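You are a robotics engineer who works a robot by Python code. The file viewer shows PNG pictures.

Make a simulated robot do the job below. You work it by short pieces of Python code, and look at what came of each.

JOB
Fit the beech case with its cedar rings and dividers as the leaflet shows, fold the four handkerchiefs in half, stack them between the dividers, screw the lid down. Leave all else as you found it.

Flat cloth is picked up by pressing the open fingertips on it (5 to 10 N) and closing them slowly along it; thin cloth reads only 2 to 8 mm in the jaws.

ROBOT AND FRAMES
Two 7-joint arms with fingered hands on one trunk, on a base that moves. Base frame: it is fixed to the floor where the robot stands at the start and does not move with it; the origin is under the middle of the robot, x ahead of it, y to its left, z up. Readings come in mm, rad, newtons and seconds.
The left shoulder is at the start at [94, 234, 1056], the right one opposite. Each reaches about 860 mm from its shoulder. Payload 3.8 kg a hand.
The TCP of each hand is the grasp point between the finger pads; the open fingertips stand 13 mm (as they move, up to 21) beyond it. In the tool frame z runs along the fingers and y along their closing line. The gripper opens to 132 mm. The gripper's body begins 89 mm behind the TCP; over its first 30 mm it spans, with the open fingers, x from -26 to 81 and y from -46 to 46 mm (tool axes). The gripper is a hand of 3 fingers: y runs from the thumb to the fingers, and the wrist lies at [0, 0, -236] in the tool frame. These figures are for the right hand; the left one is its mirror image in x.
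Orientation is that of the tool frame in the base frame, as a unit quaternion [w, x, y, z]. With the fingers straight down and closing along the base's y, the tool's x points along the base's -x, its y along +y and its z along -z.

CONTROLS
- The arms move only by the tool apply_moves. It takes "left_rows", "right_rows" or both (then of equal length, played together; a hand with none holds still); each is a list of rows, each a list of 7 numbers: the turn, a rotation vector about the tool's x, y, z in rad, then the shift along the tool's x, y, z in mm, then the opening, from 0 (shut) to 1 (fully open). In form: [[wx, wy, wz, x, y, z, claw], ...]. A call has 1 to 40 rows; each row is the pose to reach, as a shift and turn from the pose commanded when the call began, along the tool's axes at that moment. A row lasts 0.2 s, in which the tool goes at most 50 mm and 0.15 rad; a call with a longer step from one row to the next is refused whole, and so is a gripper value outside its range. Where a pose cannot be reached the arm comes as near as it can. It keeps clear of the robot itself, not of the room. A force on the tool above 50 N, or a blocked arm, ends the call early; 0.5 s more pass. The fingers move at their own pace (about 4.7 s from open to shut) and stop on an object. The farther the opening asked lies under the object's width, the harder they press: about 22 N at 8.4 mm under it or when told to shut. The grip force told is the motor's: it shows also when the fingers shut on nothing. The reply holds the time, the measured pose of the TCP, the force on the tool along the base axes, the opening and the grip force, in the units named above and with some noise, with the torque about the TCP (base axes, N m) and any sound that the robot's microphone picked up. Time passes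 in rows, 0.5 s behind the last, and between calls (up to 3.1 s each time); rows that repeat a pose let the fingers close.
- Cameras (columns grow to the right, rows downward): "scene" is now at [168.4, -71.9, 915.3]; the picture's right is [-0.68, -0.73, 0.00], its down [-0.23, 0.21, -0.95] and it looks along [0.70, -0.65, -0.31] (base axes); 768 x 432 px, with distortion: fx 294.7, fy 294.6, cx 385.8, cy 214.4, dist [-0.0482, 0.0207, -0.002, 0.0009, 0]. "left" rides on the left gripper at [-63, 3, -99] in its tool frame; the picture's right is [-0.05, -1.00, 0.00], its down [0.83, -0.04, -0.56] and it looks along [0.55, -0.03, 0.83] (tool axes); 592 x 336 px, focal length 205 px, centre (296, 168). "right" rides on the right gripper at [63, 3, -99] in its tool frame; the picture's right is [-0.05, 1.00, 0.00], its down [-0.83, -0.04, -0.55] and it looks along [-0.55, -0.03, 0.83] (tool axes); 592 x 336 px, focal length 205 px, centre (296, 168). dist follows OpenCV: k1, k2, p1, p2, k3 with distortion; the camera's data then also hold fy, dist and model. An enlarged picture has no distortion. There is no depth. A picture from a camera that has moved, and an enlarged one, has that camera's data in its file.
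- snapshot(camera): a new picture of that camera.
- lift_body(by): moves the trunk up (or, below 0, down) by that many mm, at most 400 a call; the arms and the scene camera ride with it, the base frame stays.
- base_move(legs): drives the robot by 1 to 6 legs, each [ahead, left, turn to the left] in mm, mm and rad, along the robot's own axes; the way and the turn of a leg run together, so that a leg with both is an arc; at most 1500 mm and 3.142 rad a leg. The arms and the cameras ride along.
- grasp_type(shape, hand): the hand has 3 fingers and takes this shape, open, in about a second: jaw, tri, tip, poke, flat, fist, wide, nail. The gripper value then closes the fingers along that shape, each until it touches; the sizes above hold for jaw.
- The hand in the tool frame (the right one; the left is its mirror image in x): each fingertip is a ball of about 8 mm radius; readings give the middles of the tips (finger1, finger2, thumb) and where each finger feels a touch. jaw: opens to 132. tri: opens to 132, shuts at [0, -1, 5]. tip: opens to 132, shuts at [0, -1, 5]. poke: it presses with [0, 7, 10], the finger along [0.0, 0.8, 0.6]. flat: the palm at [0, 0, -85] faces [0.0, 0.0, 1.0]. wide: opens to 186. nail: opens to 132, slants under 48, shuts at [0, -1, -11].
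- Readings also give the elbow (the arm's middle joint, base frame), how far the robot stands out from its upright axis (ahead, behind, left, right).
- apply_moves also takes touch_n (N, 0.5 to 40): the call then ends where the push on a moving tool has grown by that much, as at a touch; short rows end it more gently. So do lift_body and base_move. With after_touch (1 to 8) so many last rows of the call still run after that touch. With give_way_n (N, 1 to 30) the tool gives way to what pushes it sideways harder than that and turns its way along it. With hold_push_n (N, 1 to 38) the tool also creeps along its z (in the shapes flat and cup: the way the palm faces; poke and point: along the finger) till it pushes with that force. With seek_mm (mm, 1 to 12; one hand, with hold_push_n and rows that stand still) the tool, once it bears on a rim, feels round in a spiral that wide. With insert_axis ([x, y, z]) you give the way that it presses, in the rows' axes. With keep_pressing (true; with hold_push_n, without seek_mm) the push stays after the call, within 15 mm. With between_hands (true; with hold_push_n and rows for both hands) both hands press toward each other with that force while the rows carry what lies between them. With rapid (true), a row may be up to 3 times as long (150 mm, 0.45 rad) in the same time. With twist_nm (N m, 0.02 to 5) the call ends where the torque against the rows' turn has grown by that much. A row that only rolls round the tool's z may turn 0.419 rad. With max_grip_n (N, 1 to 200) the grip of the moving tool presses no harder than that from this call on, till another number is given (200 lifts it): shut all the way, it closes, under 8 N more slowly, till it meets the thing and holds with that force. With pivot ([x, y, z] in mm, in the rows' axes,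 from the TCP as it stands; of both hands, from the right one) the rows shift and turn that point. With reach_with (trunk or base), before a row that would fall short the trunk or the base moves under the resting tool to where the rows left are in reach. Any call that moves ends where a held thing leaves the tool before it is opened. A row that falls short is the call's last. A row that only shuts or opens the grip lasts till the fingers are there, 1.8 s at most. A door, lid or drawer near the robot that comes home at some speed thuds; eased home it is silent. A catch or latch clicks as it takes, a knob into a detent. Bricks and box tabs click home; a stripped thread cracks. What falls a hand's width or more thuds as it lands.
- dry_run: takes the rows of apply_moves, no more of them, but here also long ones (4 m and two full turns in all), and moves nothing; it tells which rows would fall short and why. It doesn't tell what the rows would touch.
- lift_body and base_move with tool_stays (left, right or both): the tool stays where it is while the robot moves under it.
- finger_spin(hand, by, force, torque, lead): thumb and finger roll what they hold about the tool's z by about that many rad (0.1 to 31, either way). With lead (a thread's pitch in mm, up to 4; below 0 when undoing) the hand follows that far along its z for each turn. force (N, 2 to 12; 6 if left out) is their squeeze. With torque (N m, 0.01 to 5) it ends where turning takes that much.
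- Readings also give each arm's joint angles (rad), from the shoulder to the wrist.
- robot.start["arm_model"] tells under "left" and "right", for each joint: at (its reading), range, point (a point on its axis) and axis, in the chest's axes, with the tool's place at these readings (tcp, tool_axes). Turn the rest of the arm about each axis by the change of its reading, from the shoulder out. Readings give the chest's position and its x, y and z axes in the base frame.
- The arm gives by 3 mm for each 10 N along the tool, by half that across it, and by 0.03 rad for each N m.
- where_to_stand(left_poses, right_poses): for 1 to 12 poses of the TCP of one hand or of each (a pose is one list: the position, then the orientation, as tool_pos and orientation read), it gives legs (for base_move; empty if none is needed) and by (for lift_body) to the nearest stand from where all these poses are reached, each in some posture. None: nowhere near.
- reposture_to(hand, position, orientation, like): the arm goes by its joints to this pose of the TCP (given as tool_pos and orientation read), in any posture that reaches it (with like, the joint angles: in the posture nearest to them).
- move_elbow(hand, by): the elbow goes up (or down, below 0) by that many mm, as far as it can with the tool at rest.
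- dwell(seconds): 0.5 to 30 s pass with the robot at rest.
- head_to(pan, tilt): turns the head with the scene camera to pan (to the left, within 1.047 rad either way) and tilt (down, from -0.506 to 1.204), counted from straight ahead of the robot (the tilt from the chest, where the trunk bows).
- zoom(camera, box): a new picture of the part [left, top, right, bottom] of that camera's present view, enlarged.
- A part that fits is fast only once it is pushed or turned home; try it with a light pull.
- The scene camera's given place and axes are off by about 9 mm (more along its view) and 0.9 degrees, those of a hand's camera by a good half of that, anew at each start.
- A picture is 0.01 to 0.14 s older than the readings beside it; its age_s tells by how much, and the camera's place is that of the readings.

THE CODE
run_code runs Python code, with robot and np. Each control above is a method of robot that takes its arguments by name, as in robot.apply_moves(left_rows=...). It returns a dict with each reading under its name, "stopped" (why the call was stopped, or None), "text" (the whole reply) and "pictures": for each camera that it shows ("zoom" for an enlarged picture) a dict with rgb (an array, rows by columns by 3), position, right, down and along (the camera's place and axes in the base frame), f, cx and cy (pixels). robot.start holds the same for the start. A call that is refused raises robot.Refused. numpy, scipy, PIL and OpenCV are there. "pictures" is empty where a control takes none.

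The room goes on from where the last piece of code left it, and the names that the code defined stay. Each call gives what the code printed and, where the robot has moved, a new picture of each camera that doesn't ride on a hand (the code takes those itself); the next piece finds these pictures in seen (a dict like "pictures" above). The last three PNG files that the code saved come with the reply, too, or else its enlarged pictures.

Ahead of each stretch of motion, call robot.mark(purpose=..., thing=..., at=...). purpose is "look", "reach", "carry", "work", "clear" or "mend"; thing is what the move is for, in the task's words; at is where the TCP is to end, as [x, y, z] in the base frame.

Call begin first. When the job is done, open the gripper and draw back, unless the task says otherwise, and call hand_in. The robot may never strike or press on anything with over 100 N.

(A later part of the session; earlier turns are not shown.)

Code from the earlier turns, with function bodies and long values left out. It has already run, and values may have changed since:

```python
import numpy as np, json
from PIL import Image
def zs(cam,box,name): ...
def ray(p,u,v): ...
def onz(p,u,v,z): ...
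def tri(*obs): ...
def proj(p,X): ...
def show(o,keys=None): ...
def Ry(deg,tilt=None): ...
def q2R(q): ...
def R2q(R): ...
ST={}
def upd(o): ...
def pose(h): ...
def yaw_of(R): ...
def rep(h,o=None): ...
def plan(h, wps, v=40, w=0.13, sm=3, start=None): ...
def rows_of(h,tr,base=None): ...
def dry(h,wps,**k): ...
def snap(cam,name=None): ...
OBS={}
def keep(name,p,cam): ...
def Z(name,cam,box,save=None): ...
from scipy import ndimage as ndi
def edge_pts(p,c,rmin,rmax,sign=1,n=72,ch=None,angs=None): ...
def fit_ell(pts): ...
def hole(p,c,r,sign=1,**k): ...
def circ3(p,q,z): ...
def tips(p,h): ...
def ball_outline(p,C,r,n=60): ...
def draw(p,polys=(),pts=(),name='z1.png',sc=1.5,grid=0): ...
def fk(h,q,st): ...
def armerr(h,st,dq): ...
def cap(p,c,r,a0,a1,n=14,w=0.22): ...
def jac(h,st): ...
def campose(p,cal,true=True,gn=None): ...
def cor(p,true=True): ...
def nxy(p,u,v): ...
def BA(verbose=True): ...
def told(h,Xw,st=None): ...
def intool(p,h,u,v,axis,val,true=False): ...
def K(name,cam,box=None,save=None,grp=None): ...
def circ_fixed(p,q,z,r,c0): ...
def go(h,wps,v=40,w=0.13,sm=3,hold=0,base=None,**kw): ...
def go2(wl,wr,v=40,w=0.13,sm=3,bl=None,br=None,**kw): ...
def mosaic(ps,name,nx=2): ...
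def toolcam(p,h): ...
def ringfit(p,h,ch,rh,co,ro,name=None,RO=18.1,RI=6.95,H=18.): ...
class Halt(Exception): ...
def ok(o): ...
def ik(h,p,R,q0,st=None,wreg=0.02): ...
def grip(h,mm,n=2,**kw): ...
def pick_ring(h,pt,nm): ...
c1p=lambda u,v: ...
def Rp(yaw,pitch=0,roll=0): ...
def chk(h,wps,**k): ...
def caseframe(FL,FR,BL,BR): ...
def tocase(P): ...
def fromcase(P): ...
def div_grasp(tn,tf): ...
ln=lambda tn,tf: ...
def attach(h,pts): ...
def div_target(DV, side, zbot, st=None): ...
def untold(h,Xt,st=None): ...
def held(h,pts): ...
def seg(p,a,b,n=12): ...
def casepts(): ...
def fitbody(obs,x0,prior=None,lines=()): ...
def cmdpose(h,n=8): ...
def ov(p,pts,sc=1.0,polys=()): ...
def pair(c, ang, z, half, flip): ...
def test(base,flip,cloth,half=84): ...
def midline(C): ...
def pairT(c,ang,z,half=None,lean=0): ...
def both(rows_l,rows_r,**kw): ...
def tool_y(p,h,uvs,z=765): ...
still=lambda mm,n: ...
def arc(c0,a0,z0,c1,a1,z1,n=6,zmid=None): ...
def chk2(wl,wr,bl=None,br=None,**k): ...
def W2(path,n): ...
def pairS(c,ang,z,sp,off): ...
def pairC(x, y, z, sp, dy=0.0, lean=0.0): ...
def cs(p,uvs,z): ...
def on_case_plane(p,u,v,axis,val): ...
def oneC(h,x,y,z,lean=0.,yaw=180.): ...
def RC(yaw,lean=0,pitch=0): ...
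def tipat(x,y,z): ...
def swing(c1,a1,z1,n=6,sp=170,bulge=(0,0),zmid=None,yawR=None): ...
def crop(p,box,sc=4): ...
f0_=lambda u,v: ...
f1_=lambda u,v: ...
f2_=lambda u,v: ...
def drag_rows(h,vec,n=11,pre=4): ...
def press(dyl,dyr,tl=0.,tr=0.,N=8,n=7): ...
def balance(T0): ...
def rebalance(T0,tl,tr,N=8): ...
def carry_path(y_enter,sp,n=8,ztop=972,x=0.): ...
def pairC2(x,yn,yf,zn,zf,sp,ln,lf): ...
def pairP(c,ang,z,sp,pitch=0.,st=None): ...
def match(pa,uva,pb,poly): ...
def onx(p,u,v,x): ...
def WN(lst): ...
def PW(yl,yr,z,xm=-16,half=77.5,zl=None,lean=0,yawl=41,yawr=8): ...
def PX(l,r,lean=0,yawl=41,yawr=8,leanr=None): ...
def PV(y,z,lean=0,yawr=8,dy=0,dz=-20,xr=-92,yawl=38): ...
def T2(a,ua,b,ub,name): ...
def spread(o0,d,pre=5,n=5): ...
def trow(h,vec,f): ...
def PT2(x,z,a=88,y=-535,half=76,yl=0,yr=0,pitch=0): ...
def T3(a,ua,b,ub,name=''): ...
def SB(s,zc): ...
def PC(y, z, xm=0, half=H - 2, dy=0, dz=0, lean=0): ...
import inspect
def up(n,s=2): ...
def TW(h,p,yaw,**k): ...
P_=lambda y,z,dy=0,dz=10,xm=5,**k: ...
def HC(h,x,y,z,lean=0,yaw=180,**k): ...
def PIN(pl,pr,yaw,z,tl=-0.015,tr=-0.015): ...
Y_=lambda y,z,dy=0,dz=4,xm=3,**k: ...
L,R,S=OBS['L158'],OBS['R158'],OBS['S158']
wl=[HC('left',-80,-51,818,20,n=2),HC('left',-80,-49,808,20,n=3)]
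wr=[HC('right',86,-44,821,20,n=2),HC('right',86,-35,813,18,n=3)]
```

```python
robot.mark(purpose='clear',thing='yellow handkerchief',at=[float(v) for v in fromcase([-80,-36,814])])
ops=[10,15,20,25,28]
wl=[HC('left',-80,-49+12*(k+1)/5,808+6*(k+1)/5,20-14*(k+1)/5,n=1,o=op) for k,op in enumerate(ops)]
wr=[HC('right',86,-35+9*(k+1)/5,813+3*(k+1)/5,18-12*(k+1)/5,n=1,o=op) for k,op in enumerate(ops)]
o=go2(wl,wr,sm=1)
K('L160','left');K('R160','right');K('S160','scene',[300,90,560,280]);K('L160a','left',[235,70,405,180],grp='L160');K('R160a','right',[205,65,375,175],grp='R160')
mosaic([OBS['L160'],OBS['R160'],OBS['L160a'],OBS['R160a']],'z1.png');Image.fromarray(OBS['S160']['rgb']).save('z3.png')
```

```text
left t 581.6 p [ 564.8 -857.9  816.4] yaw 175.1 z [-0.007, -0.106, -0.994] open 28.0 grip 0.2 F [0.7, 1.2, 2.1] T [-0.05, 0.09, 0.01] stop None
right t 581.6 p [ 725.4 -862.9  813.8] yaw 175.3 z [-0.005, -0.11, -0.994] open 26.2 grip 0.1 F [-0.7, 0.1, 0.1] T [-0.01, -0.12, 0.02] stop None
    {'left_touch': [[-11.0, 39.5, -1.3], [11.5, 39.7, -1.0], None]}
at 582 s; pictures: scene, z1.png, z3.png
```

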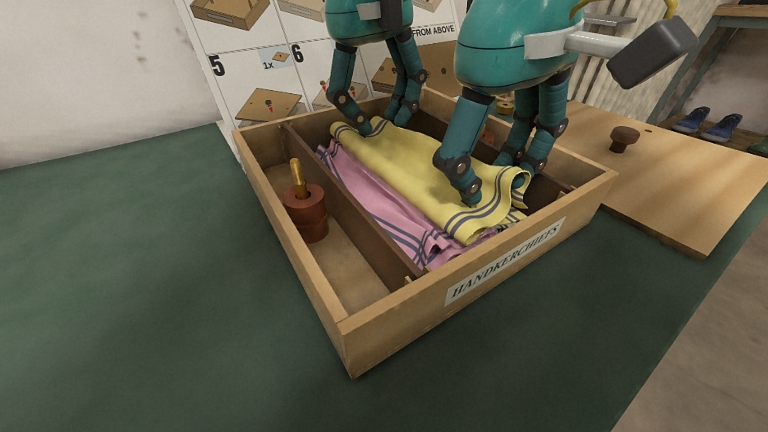

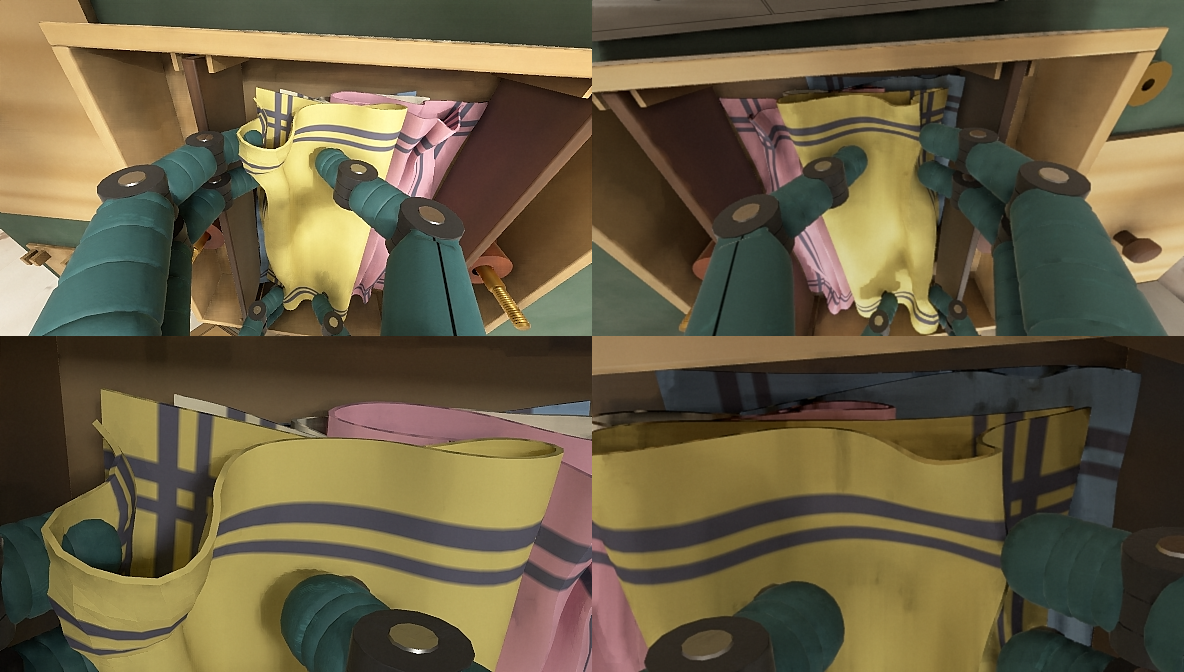

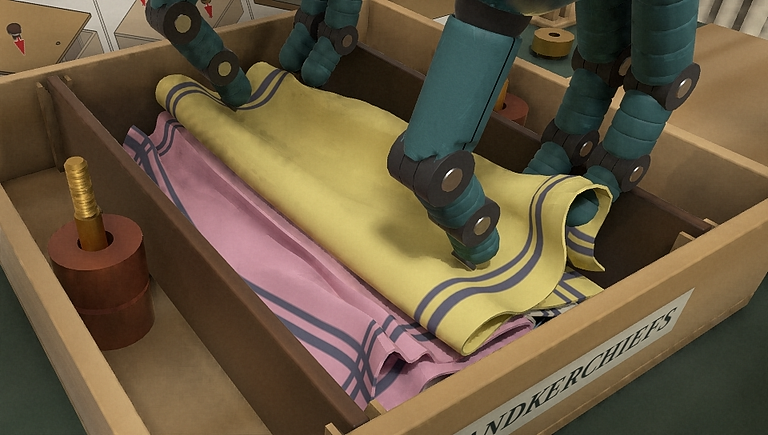

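```python
K('S160a','scene',[470,140,560,225],save='z2.png',grp='S160');K('L160b','left',[205,100,305,210],grp='L160');K('R160b','right',[290,260,400,336],grp='R160');K('R160c','right',[300,80,400,230],grp='R160');K('L160c','left',[225,250,335,336],grp='L160')
mosaic([OBS['L160b'],OBS['R160b'],OBS['R160c'],OBS['L160c']],'z1.png');print(ST['left_fingertips'])
```

```text
[[-11.6, 23.5, 5.1], [11.9, 23.3, 5.8], [-0.1, -23.6, 4.6]]
at 582 s; pictures: z2.png, z1.png
```

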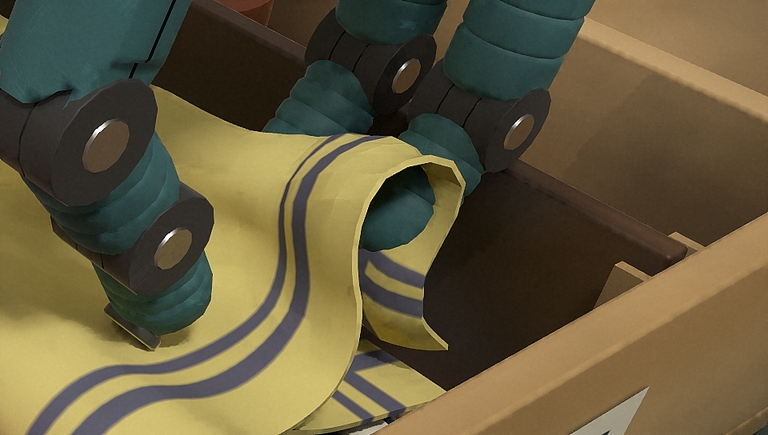

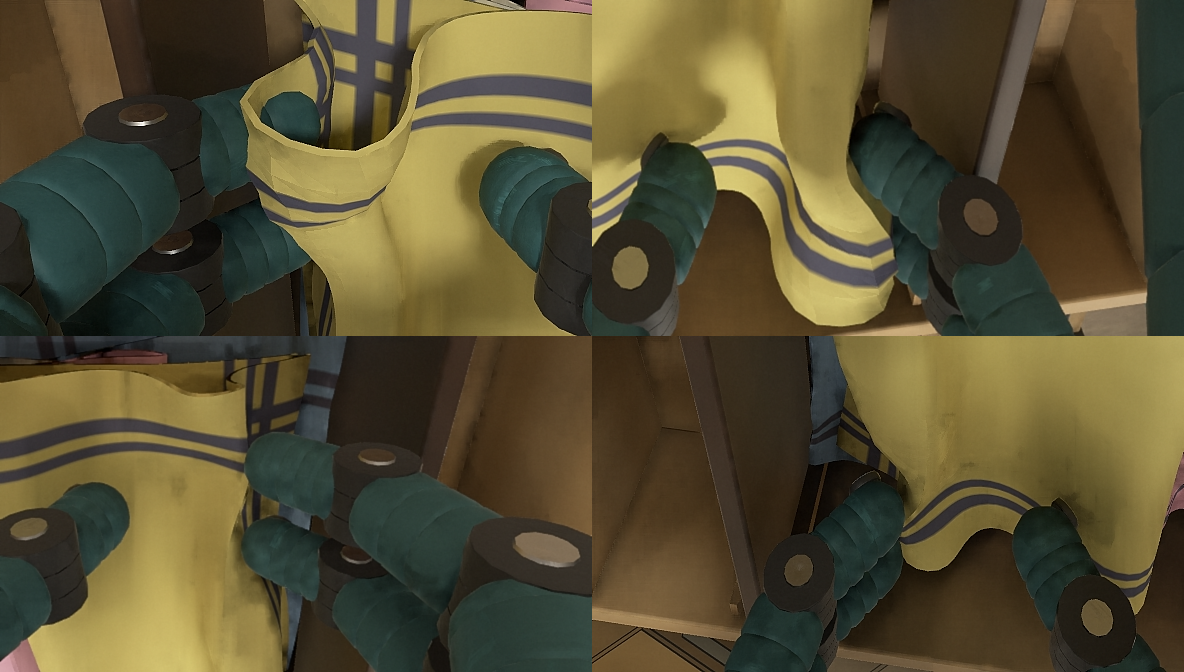

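```python
robot.mark(purpose='work',thing='yellow handkerchief',at=[float(v) for v in fromcase([-80,-21,817])])
ops=[33,38,43,48,53,58]
wl=[HC('left',-80,-36+(op-28)*0.5,816+0.2*k,7,n=1,o=op) for k,op in enumerate(ops)]
o=go('left',wl,sm=1)
K('L161','left');K('R161','right');K('S161','scene',[300,90,560,280]);K('L161a','left',[165,70,405,200],grp='L161');K('R161b','right',[230,240,400,336],grp='R161')
mosaic([OBS['L161'],OBS['R161'],OBS['L161a'],OBS['R161b']],'z1.png');Image.fromarray(OBS['S161']['rgb']).save('z3.png')
```

```text
left t 583.2 p [ 566.7 -843.4  818. ] yaw 175.1 z [-0.011, -0.117, -0.993] open 56.7 grip 0.0 F [0.6, -0.6, -0.6] T [0.04, 0.11, 0.0] stop None
at 583 s; pictures: scene, z1.png, z3.png
```

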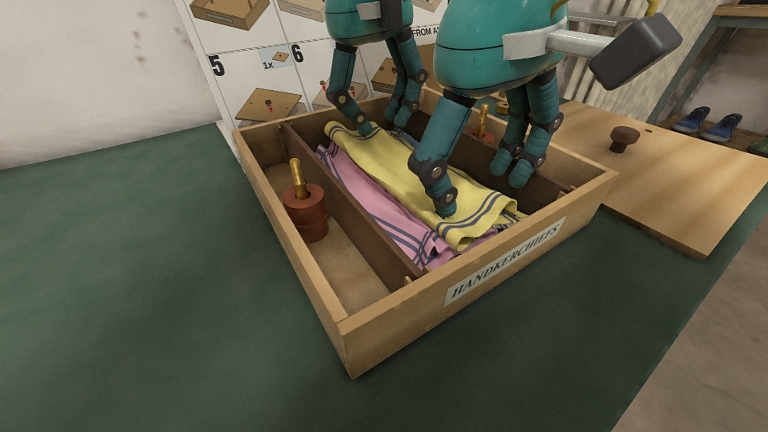

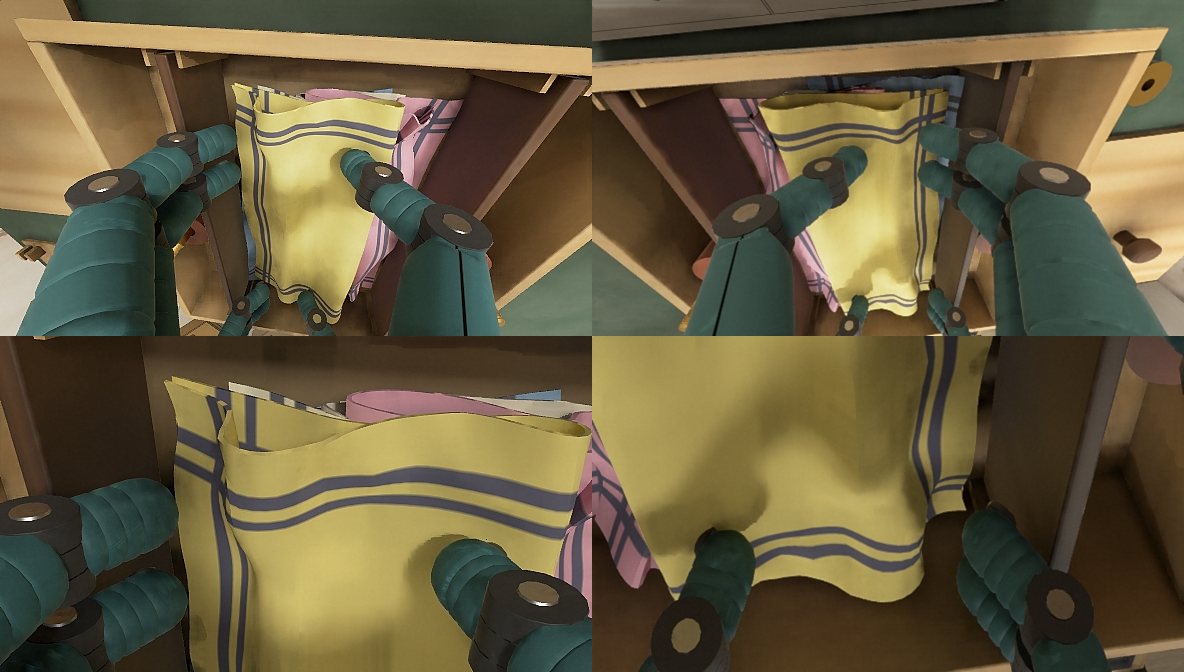

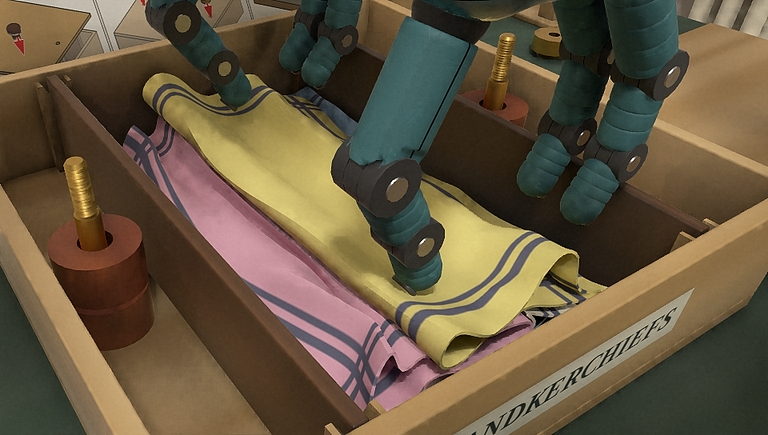

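```python
robot.mark(purpose='clear',thing='yellow handkerchief',at=[float(v) for v in fromcase([-80,-15,890])])
wl=[HC('left',-80,-21,840,5,n=2,o=58),HC('left',-84,-15,890,0,n=3,o=58)]
wr=[HC('right',86,-26,840,5,n=2,o=28),HC('right',86,-15,890,0,n=3,o=40)]
o=ok(go2(wl,wr,sm=2))
K('L162','left');K('R162','right');K('S162','scene',[300,90,560,280]);K('L162a','left',[210,55,400,175],grp='L162');K('R162a','right',[210,45,400,165],grp='R162')
mosaic([OBS['L162'],OBS['R162'],OBS['L162a'],OBS['R162a']],'z1.png');Image.fromarray(OBS['S162']['rgb']).save('z3.png')
K('L162b','left',[230,190,360,265],grp='L162');K('R162b','right',[240,190,370,265],grp='R162');mosaic([OBS['L162b'],OBS['R162b']],'z2.png')
```

```text
left t 585.2 p [ 562.4 -835.2  891.3] yaw 175.5 z [-0.002, -0.006, -1.0] open 57.0 grip 0.1 F [0.5, -0.6, -0.7] T [0.07, 0.09, 0.02] stop None
right t 585.2 p [ 727.4 -851.4  888. ] yaw 175.2 z [-0.004, 0.004, -1.0] open 38.1 grip 0.1 F [-0.3, -0.1, -0.1] T [0.03, -0.06, -0.01] stop None
at 585 s; pictures: scene, z1.png, z3.png, z2.png
```

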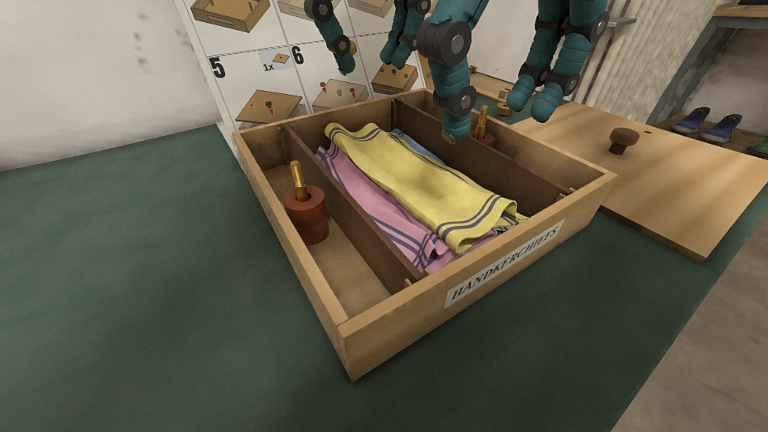

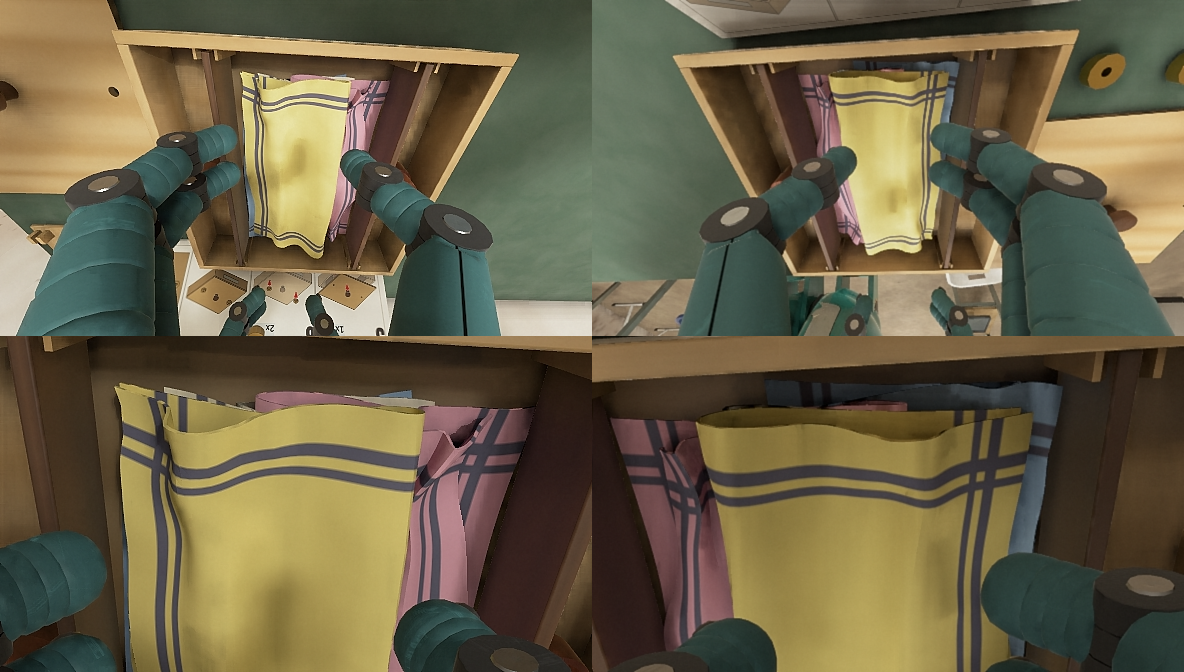

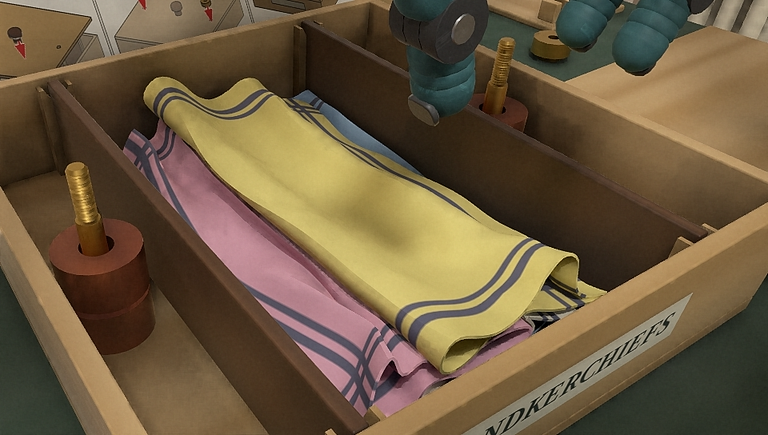

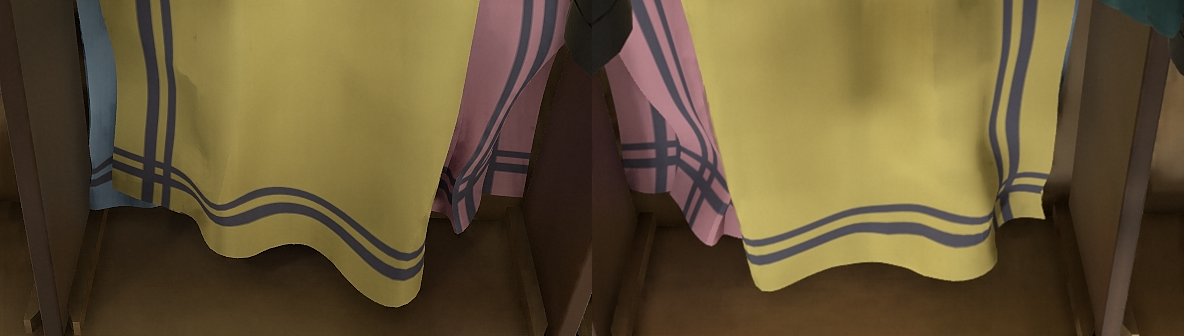

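```python
S=OBS['S162']
T2(OBS['L162b'],(392,306),S,(165,77),'far crease top');T2(OBS['L162b'],(238,257),S,(250,78),'far ridge');T2(OBS['R162b'],(975-592,279),S,(568,252),'near ridge');T2(OBS['R162b'],(768-592,291),S,(455,342),'near crease top')
print(robot.start['text'][:1500] if 'text' in robot.start else '')
```

```text
far crease top [108.9  26.8 818.7] [0.6, 0.6]
far ridge [100.  -20.4 810.1] [0.5, 0.5]
near ridge [-105.   -40.8  813.3] [1.4, 1.4]
near crease top [-114.4   24.3  809.2] [2.2, 2.2]
t: 0.0
left_tool_pos: [367.7, -62.6, 896.8]
left_orientation: [0.001, -0.003, 1.0, 0.003]
left_wrist_force: [0.0, 0.0, 0.0]
left_wrist_torque: [0.0, 0.0, 0.0]
left_opening: 131.9
left_gripper_force: 0.1
left_shape: jaw
left_fingertips: [[-11.8, 73.9, 4.7], [11.5, 73.7, 5.4], [-0.2, -74.8, 4.0]]
left_joint angles: [2.122, 0.534, -1.145, 1.89, -1.436, 1.717, 0.271]
left_elbow: [415.9, 228.0, 1088.1]
right_tool_pos: [184.3, -602.0, 875.0]
right_orientation: [-0.004, -0.001, 1.0, 0.002]
right_wrist_force: [0.0, 0.0, 0.0]
right_wrist_torque: [0.0, 0.0, 0.0]
right_opening: 131.9
right_gripper_force: 0.0
right_shape: jaw
right_fingertips: [[12.3, 73.7, 5.1], [-12.3, 74.1, 4.4], [-0.1, -74.5, 3.9]]
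right_joint angles: [-0.833, 1.114, 1.395, 1.983, -1.461, 1.7, 1.403]
right_elbow: [-99.8, -524.8, 1072.1]
trunk travel left (down, up): [-349.0, 132.0]
robot x, y, heading: [-1.7, 1.0, 0.005]
stands out: [480.0, 280.0, 310.0, 690.0]
chest position: [46.6, 0.1, 1048.5]
chest axes: [[0.8736, 0.0, -0.4866], [0.0, 1.0, 0.0], [0.4866, 0.0, 0.8736]]
head pan, tilt: [-0.75, 0.316]
at 585 s; pictures: none, as the robot has not moved
```

```python
robot.mark(purpose='reach',thing='lid',at=[538.7,-1131,850])
wl=[HC('left',-60,90,905,0,n=3,o=40),HC('left',50,135,905,0,n=4,o=20)]
wr=[HC('right',75,-15,885,0,n=3,o=30),HC('right',0,0,868,0,n=4,o=24)]
chk2(wl,wr);o=ok(go2(wl,wr,sm=2))
K('L163','left');K('R163','right');K('S163','scene');draw(OBS['L163'],name='z1.png',sc=2,grid=50);draw(OBS['R163'],name='z2.png',sc=2,grid=50)
```

```text
left t 587.4 p [ 708.2 -696.8  908.4] yaw 175.2 z [0.0, 0.004, -1.0] open 19.2 grip 0.0 F [0.4, -0.8, -0.5] T [0.08, 0.08, 0.02] stop None
right t 587.4 p [ 643.  -829.6  866.1] yaw 175.2 z [0.004, -0.002, -1.0] open 24.1 grip 0.0 F [-0.1, 0.0, -0.3] T [0.01, -0.03, 0.0] stop None
at 587 s; pictures: scene, z1.png, z2.png
```

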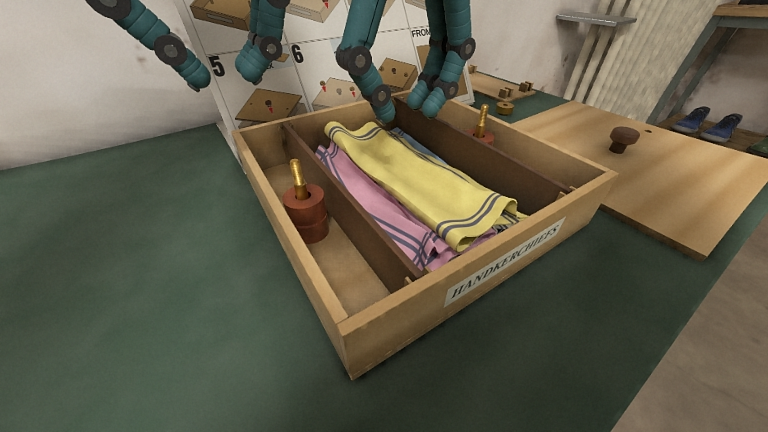

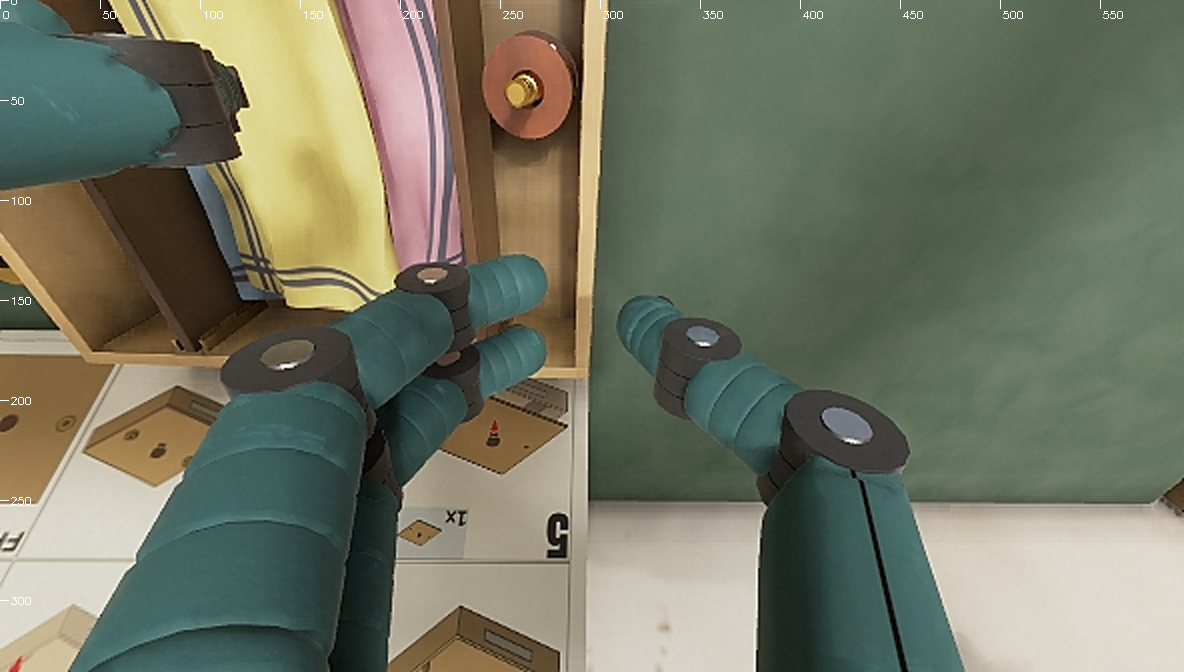

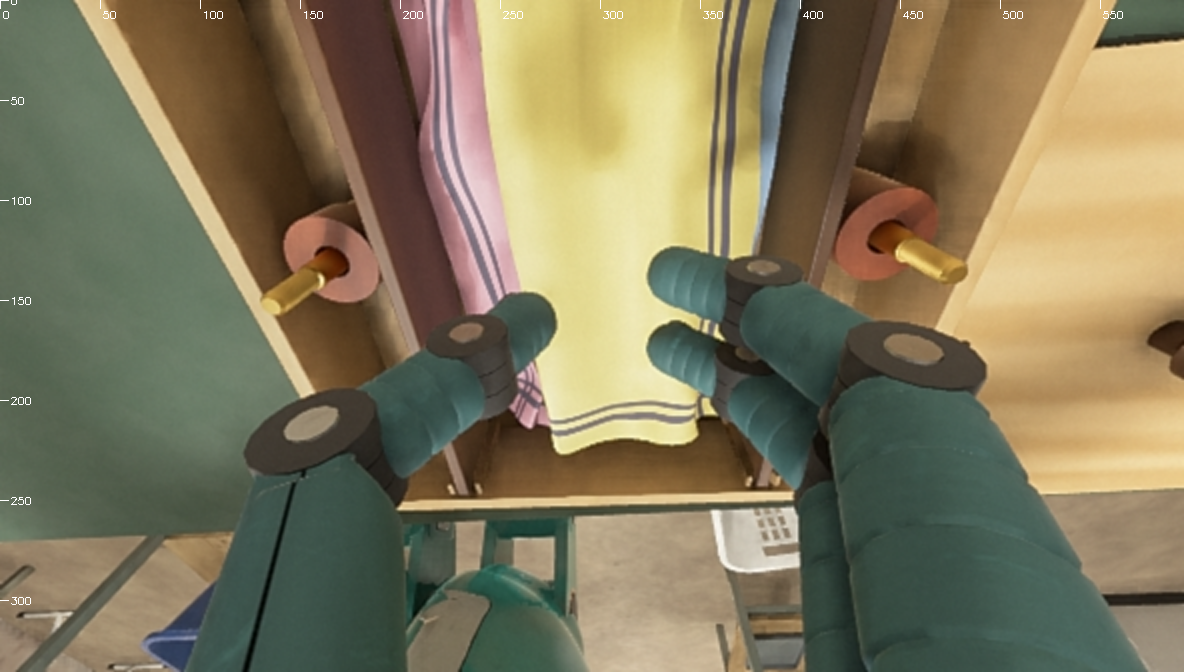

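```python
K('R163l','right',[110,115,190,175],grp='R163');K('R163r','right',[425,100,505,160],grp='R163');K('L163p','left',[225,15,305,75],grp='L163')
K('S163l','scene',[262,150,336,205],grp='S163');K('S163r','scene',[450,95,520,145],grp='S163')
for n in ['R163l','R163r','L163p']: draw(OBS[n],name='/tmp/%s.png'%n,sc=1,grid=50)
mosaic([np.array(Image.open('/tmp/%s.png'%n)) for n in ['R163l','R163r','L163p']],'z1.png');mosaic([OBS['S163l'],OBS['S163r']],'z2.png')
K('S163k','scene',[585,110,665,165],grp='S163',save='z3.png')
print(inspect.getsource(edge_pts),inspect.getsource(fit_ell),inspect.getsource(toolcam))
```

```text
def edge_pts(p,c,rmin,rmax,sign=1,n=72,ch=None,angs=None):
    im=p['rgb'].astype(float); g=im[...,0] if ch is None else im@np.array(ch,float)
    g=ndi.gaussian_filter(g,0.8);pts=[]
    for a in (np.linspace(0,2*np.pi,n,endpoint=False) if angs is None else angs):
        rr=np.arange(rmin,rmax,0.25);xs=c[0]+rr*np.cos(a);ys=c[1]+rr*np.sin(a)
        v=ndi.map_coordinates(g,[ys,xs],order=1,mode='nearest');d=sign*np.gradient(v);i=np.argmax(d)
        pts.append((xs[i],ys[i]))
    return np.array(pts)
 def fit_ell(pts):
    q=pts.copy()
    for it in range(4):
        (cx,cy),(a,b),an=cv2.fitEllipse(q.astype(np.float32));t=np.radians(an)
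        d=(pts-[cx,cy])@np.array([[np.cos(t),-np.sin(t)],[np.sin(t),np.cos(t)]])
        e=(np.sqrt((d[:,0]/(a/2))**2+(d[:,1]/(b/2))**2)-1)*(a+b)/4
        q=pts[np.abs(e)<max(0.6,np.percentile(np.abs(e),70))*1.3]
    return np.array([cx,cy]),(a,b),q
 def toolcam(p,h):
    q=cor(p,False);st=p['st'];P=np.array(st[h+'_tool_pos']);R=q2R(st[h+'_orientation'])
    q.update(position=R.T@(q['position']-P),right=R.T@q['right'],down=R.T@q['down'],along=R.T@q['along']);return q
at 587 s; pictures: z1.png, z2.png, z3.png
```

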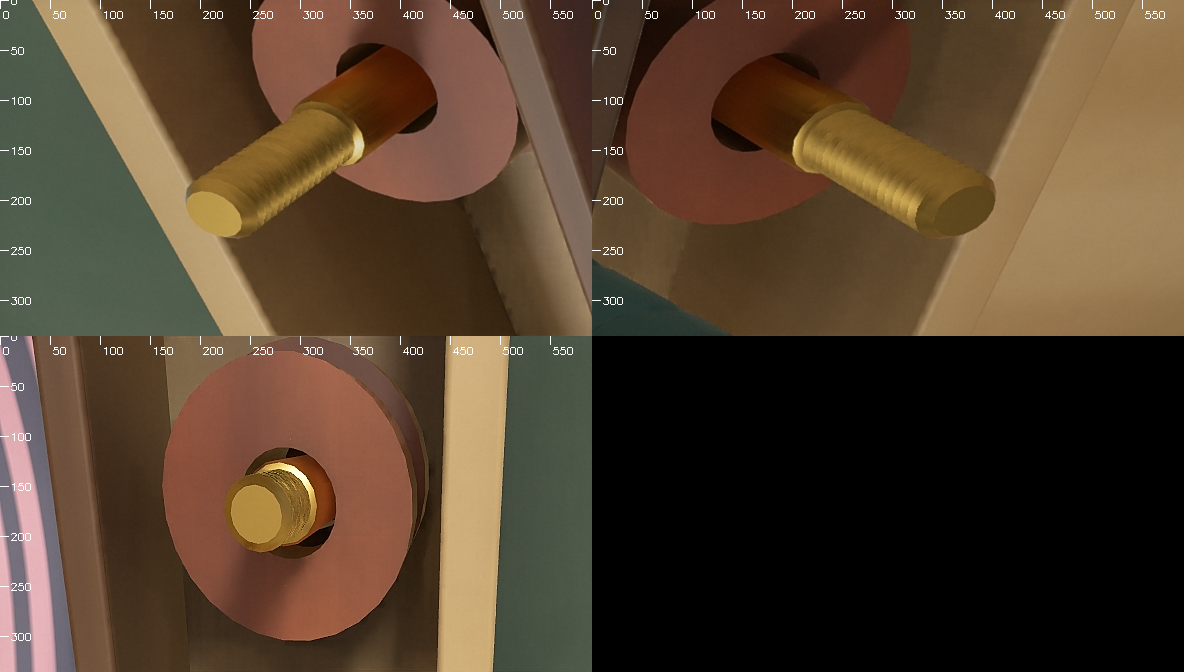

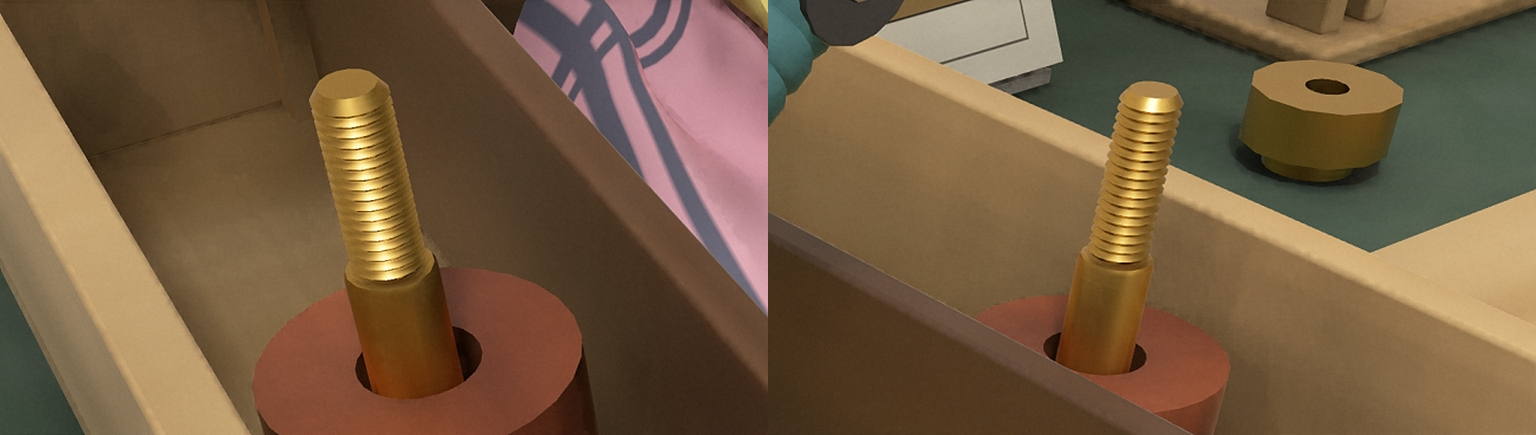

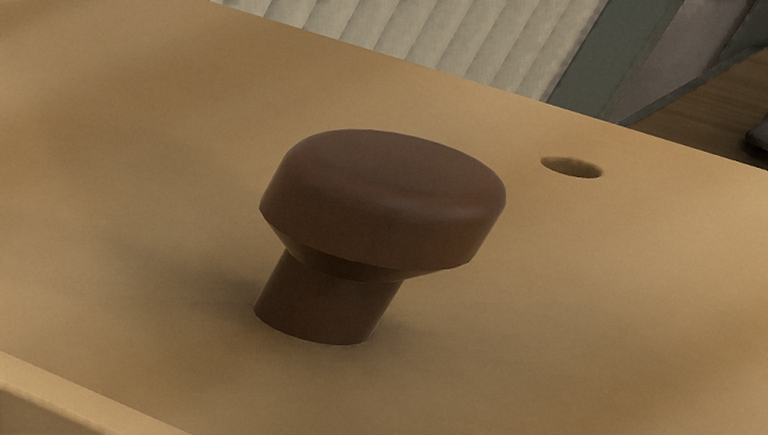

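```python
PLr=onz(cor(OBS['R163l']),215.5,214.5,844.4);PRr=onz(cor(OBS['R163r']),372.5,209.5,844.4);PLl=onz(cor(OBS['L163p']),257,177.5,844.4)
np.set_printoptions(precision=2)
print(PLr,PRr,PLl,np.linalg.norm(PLr-PRr),np.degrees(np.arctan2(*(PLr-PRr)[1::-1]))-90)
T3(OBS['R163l'],(215.5,214.5),OBS['L163p'],(257,177.5));T3(OBS['R163l'],(215.5,214.5),OBS['S163l'],(349,83));T3(OBS['R163r'],(372.5,209.5),OBS['S163r'],(1152-768,90))
print(tocase(PLr),tocase(PRr))
s=cor(OBS['S163k']);kb=onz(s,316,320,767);print('knob base',kb)
def hgt(u,v,X):
    o,d=ray(s,u,v);t=((X[:2]-o[:2])@d[:2])/(d[:2]@d[:2]);return o+d*t
for nm,uv in [('top',(398,172)),('cap low L',(260,208)),('cap low R',(470,265)),('cap up L',(290,150)),('cap up R',(506,198)),('stem L',(254,310)),('stem R',(372,338)),('neck L',(286,250)),('neck R',(404,282))]:
    P=hgt(*uv,kb);print(nm,P,np.linalg.norm(P[:2]-kb[:2]))
print('hR',onz(s,571,167,767))
```

```text
[ 652.11 -722.86  844.4 ] [ 634.   -940.18  844.4 ] [ 652.44 -718.08  844.4 ] 218.07483404039482 -4.764020200583289
 [ 651.62 -719.04  840.89] [1.1, 1.1]
 [ 652.57 -721.    844.36] [1.5, 1.5]
 [ 635.59 -937.78  845.75] [1.0, 1.0]
[ -0.96 105.79 844.4 ] [  -1.07 -112.29  844.4 ]
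knob base [  538.41 -1132.47   767.  ]
top [  538.99 -1132.35   794.96] 0.5970564363134242
cap low L [  554.15 -1128.89   783.49] 16.138562865772002
cap low R [  523.07 -1134.92   783.32] 15.534166907297381
cap up L [  554.37 -1128.83   794.3 ] 16.37574703244836
cap up R [  523.77 -1134.83   795.33] 14.826623999376146
stem L [  547.4  -1130.56   765.74] 9.19102686245794
stem R [  529.74 -1133.98   766.72] 8.801558941362298
neck L [  547.64 -1130.5    777.51] 9.437956117972856
neck R [  529.99 -1133.94   777.54] 8.544994082901844
hR [  534.06 -1240.12   767.  ]
at 587 s; pictures: none, as the robot has not moved
```

```python
POST_R=dict(l=PLr.copy(),r=PRr.copy(),pose=pose('right'))
robot.mark(purpose='reach',thing='lid',at=[538.5,-1132,793])
wr=[TW('right',(610,-930,880),176,n=3,o=50),TW('right',(538.5,-1131,835),177.3,n=5,o=52)]
chk('right',wr);o=ok(go('right',wr,sm=3))
K('R164','right');K('S164','scene',[560,60,700,200],save='z3.png');draw(OBS['R164'],name='z2.png',sc=2,grid=50);print(ST['right_joint angles'])
```

```text
right t 590.3 p [  537.5 -1133.    834.3] yaw 177.4 z [0.004, -0.002, -1.0] open 51.1 grip 0.1 F [-0.6, 0.3, -0.2] T [-0.04, -0.11, 0.0] stop None
[1.351, 2.196, -1.665, 2.08, -1.391, 0.883, -1.407]
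at 590 s; pictures: scene, z3.png, z2.png
```

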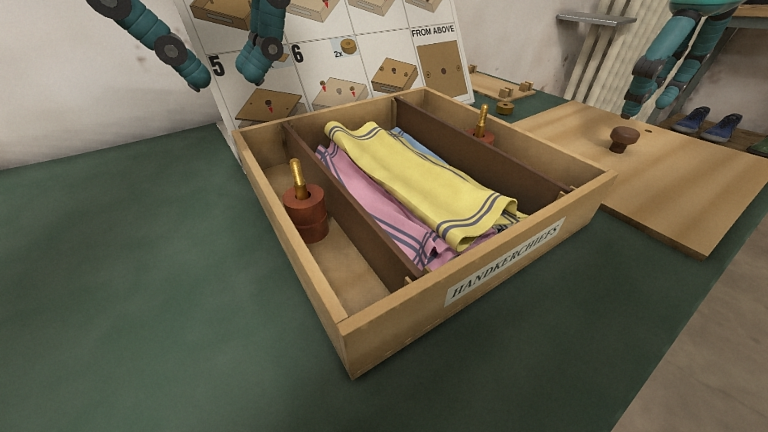

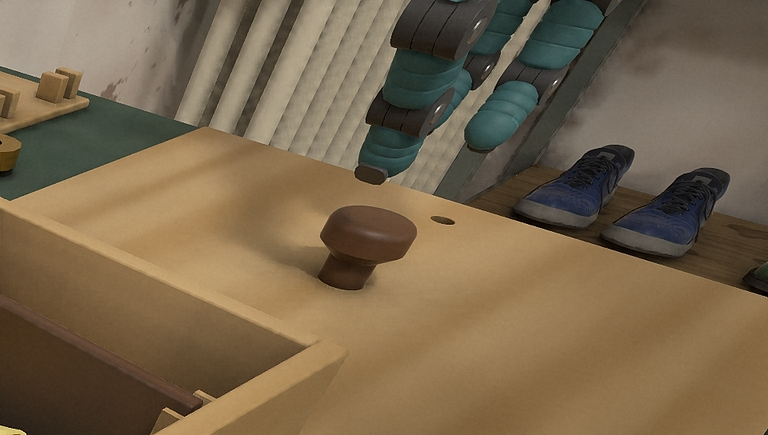

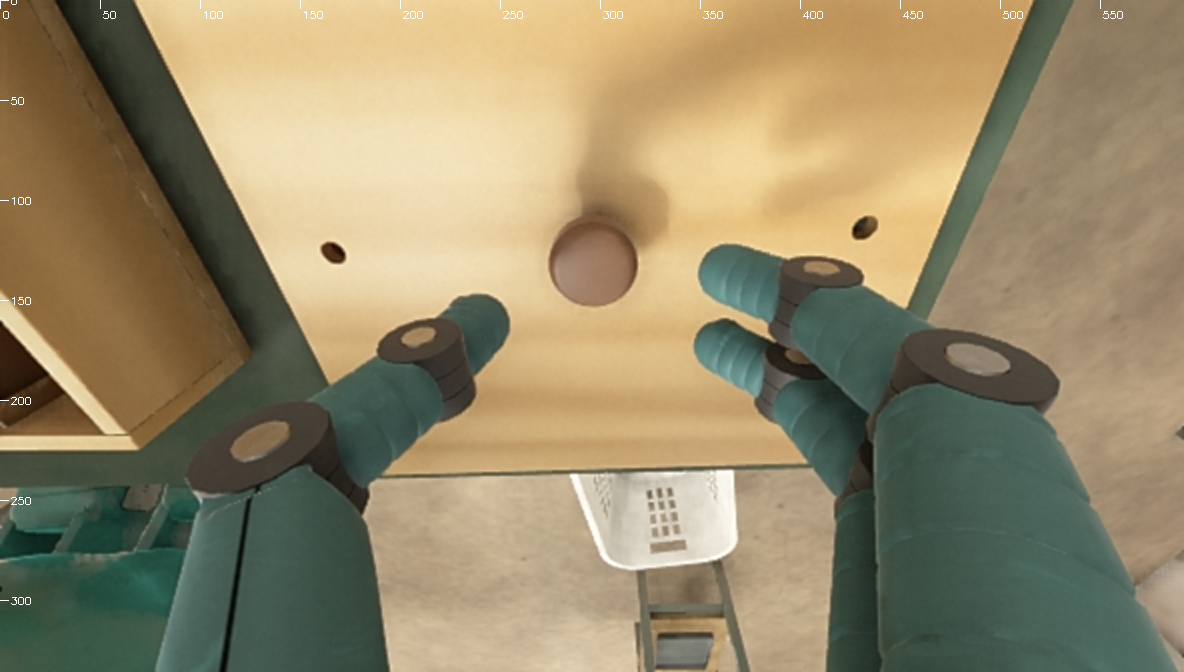

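```python
def holes(tag,cl,cr,z=767,r=30,show=True):
    out=[];ims=[]
    for nm,c in(('l',cl),('r',cr)):
        p=K(tag+nm,'right',[c[0]-36,c[1]-26,c[0]+36,c[1]+26],grp=tag)
        g=ndi.gaussian_filter(p['rgb'][...,0].astype(float),2);h,w=g.shape
        sub=g[h//2-90:h//2+90,w//2-110:w//2+110];thr=(np.median(sub)+np.percentile(sub,2))/2+15
        lab,n=ndi.label(sub<thr);k=1+np.argmax(ndi.sum(np.ones_like(sub),lab,range(1,n+1)));cy,cx=ndi.center_of_mass(lab==k);rr=np.sqrt((lab==k).sum()/np.pi)
        cc,ab,q=hole(p,(cx+w//2-110,cy+h//2-90),rr)
        out.append((p,q,cc));draw(p,pts=[tuple(x+.5) for x in q],name='/tmp/h.png',sc=1);ims.append(np.array(Image.open('/tmp/h.png')))
    if show: mosaic(ims,'z1.png')
    return out
Hs=holes('R164',(167,126),(432,114))
C_=[circ3(cor(p),q,767) for p,q,_ in Hs];print(C_)
d=C_[0][0]-C_[1][0];print('mid',(C_[0][0]+C_[1][0])/2,'dist',np.linalg.norm(d),'yaw',np.degrees(np.arctan2(d[1],d[0]))-90)
print('knob top',onz(cor(OBS['R164']),297,133,793), untold('right',pose('right')[0]))
```

```text
[(array([  543.68, -1023.47]), np.float64(5.150443162214345)), (array([  533.29, -1240.69]), np.float64(5.01903253635488))]
mid [  538.49 -1132.08] dist 217.46959886589218 yaw -2.7397864823166316
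knob top [  539.25 -1131.89   793.  ] [  539.62 -1132.6    835.05]
at 590 s; pictures: h.png, z1.png
```

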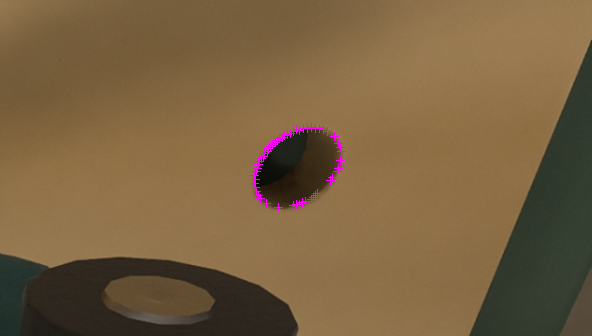

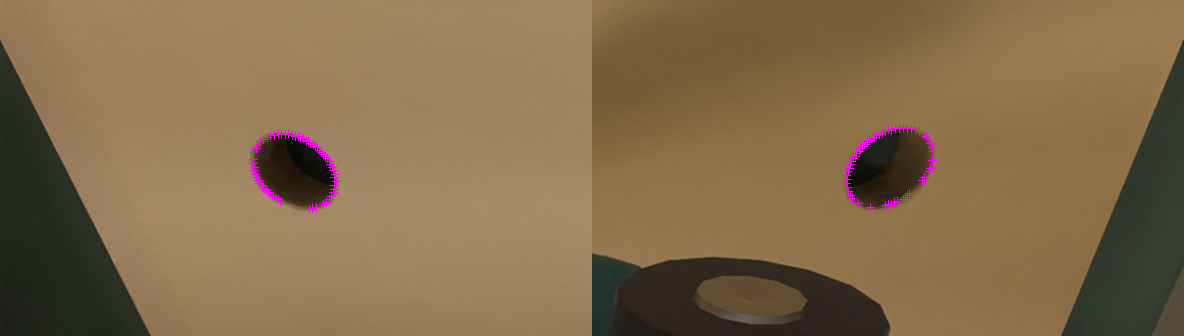

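```python
o=ok(go('right',[TW('right',(538.6,-1132,792.5),177.3,n=4,o=46)],sm=2))
F0=np.array(ST['right_wrist_force']);Tq0=np.array(ST['right_wrist_torque'])
o=ok(grip('right',0,2));print(ST['right_fingertips'],ST.get('right_touch'))
K('R165','right');draw(OBS['R165'],name='z2.png',sc=2,grid=50);K('S165','scene',[580,90,680,170],save='z3.png')
```

```text
right t 591.8 p [  535.6 -1131.5   791.7] yaw 177.4 z [-0.006, 0.004, -1.0] open 46.9 grip 0.0 F [-0.2, 0.2, -0.3] T [-0.03, -0.06, 0.0] stop None
right t 593.9 p [  535.5 -1131.2   791.9] yaw 177.4 z [-0.008, 0.004, -1.0] open 24.8 grip 15.0 F [-2.1, 1.0, -0.2] T [0.02, -0.09, 0.02] stop None
    {'left_mean force': [0.31, -0.69, -0.38], 'right_mean force': [-0.57, 0.32, 0.02], 'right_touch': [[8.6, 11.7, 5.3], [-8.5, 11.8, 5.5], [1.3, -16.1, 3.4]]}
[[12.2, 16.6, 5.3], [-11.8, 15.7, 3.1], [-0.1, -21.9, 3.6]] [[8.6, 11.7, 5.3], [-8.5, 11.8, 5.5], [1.3, -16.1, 3.4]]
at 594 s; pictures: scene, z2.png, z3.png
```

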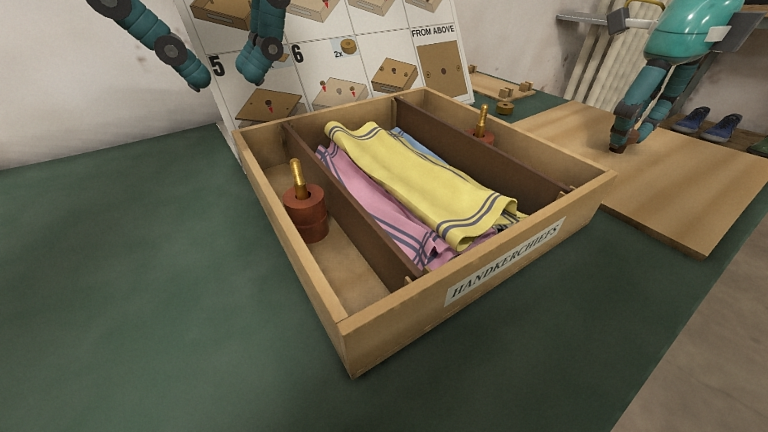

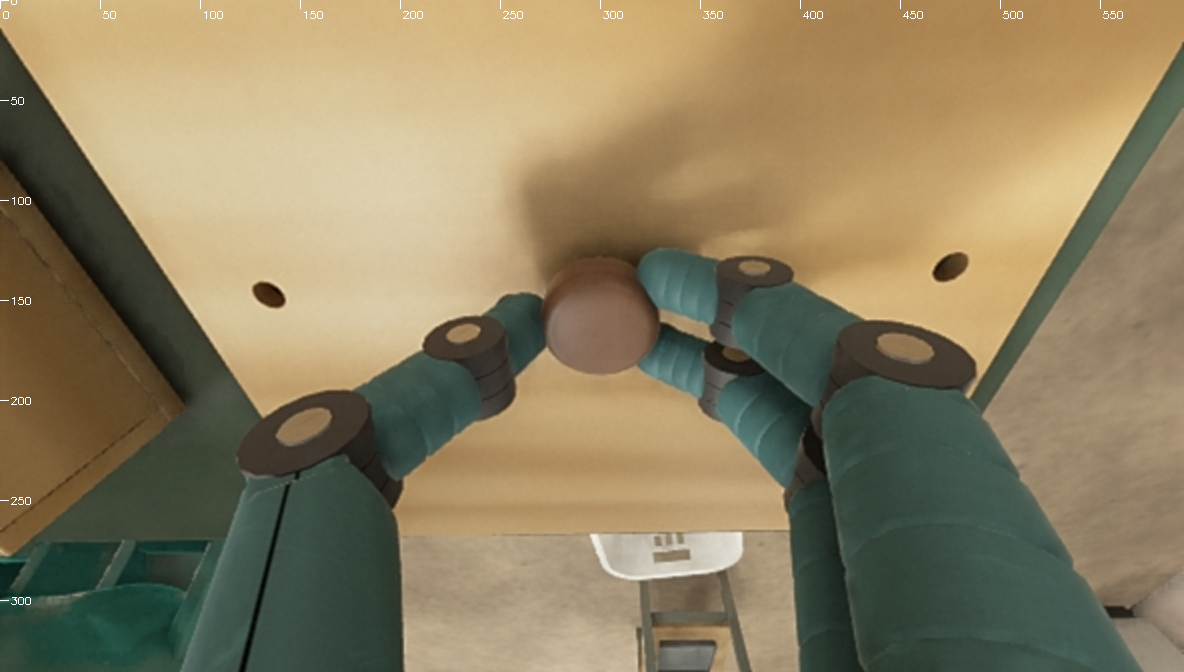

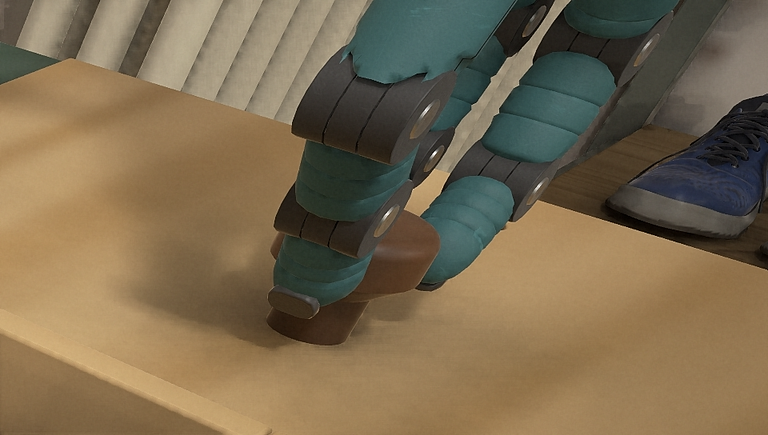

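```python
H0=holes('R165',(134,147),(475,133),show=False)
robot.mark(purpose='carry',thing='lid',at=[644,-830,880])
o=ok(go('right',[TW('right',(538.6,-1132,802),177.3,n=3),TW('right',(545,-1130,890),177,n=5)],sm=2))
print(ST['right_fingertips'],ST.get('right_touch'))
K('R166','right');draw(OBS['R166'],name='z2.png',sc=2,grid=50);K('S166','scene')
```

```text
right t 596.3 p [  543.4 -1131.2   889.5] yaw 177.0 z [0.002, -0.0, -1.0] open 23.8 grip 22.1 F [-0.5, -0.1, -4.2] T [0.02, -0.11, -0.01] stop None
    {'right_touch': [[9.6, 13.6, 6.1], [-7.5, 11.2, 5.7], [0.8, -16.3, 4.4]]}
[[12.2, 16.6, 5.3], [-12.4, 16.3, 5.2], [0.9, -20.2, 3.0]] [[9.6, 13.6, 6.1], [-7.5, 11.2, 5.7], [0.8, -16.3, 4.4]]
at 596 s; pictures: scene, h.png, z2.png
```

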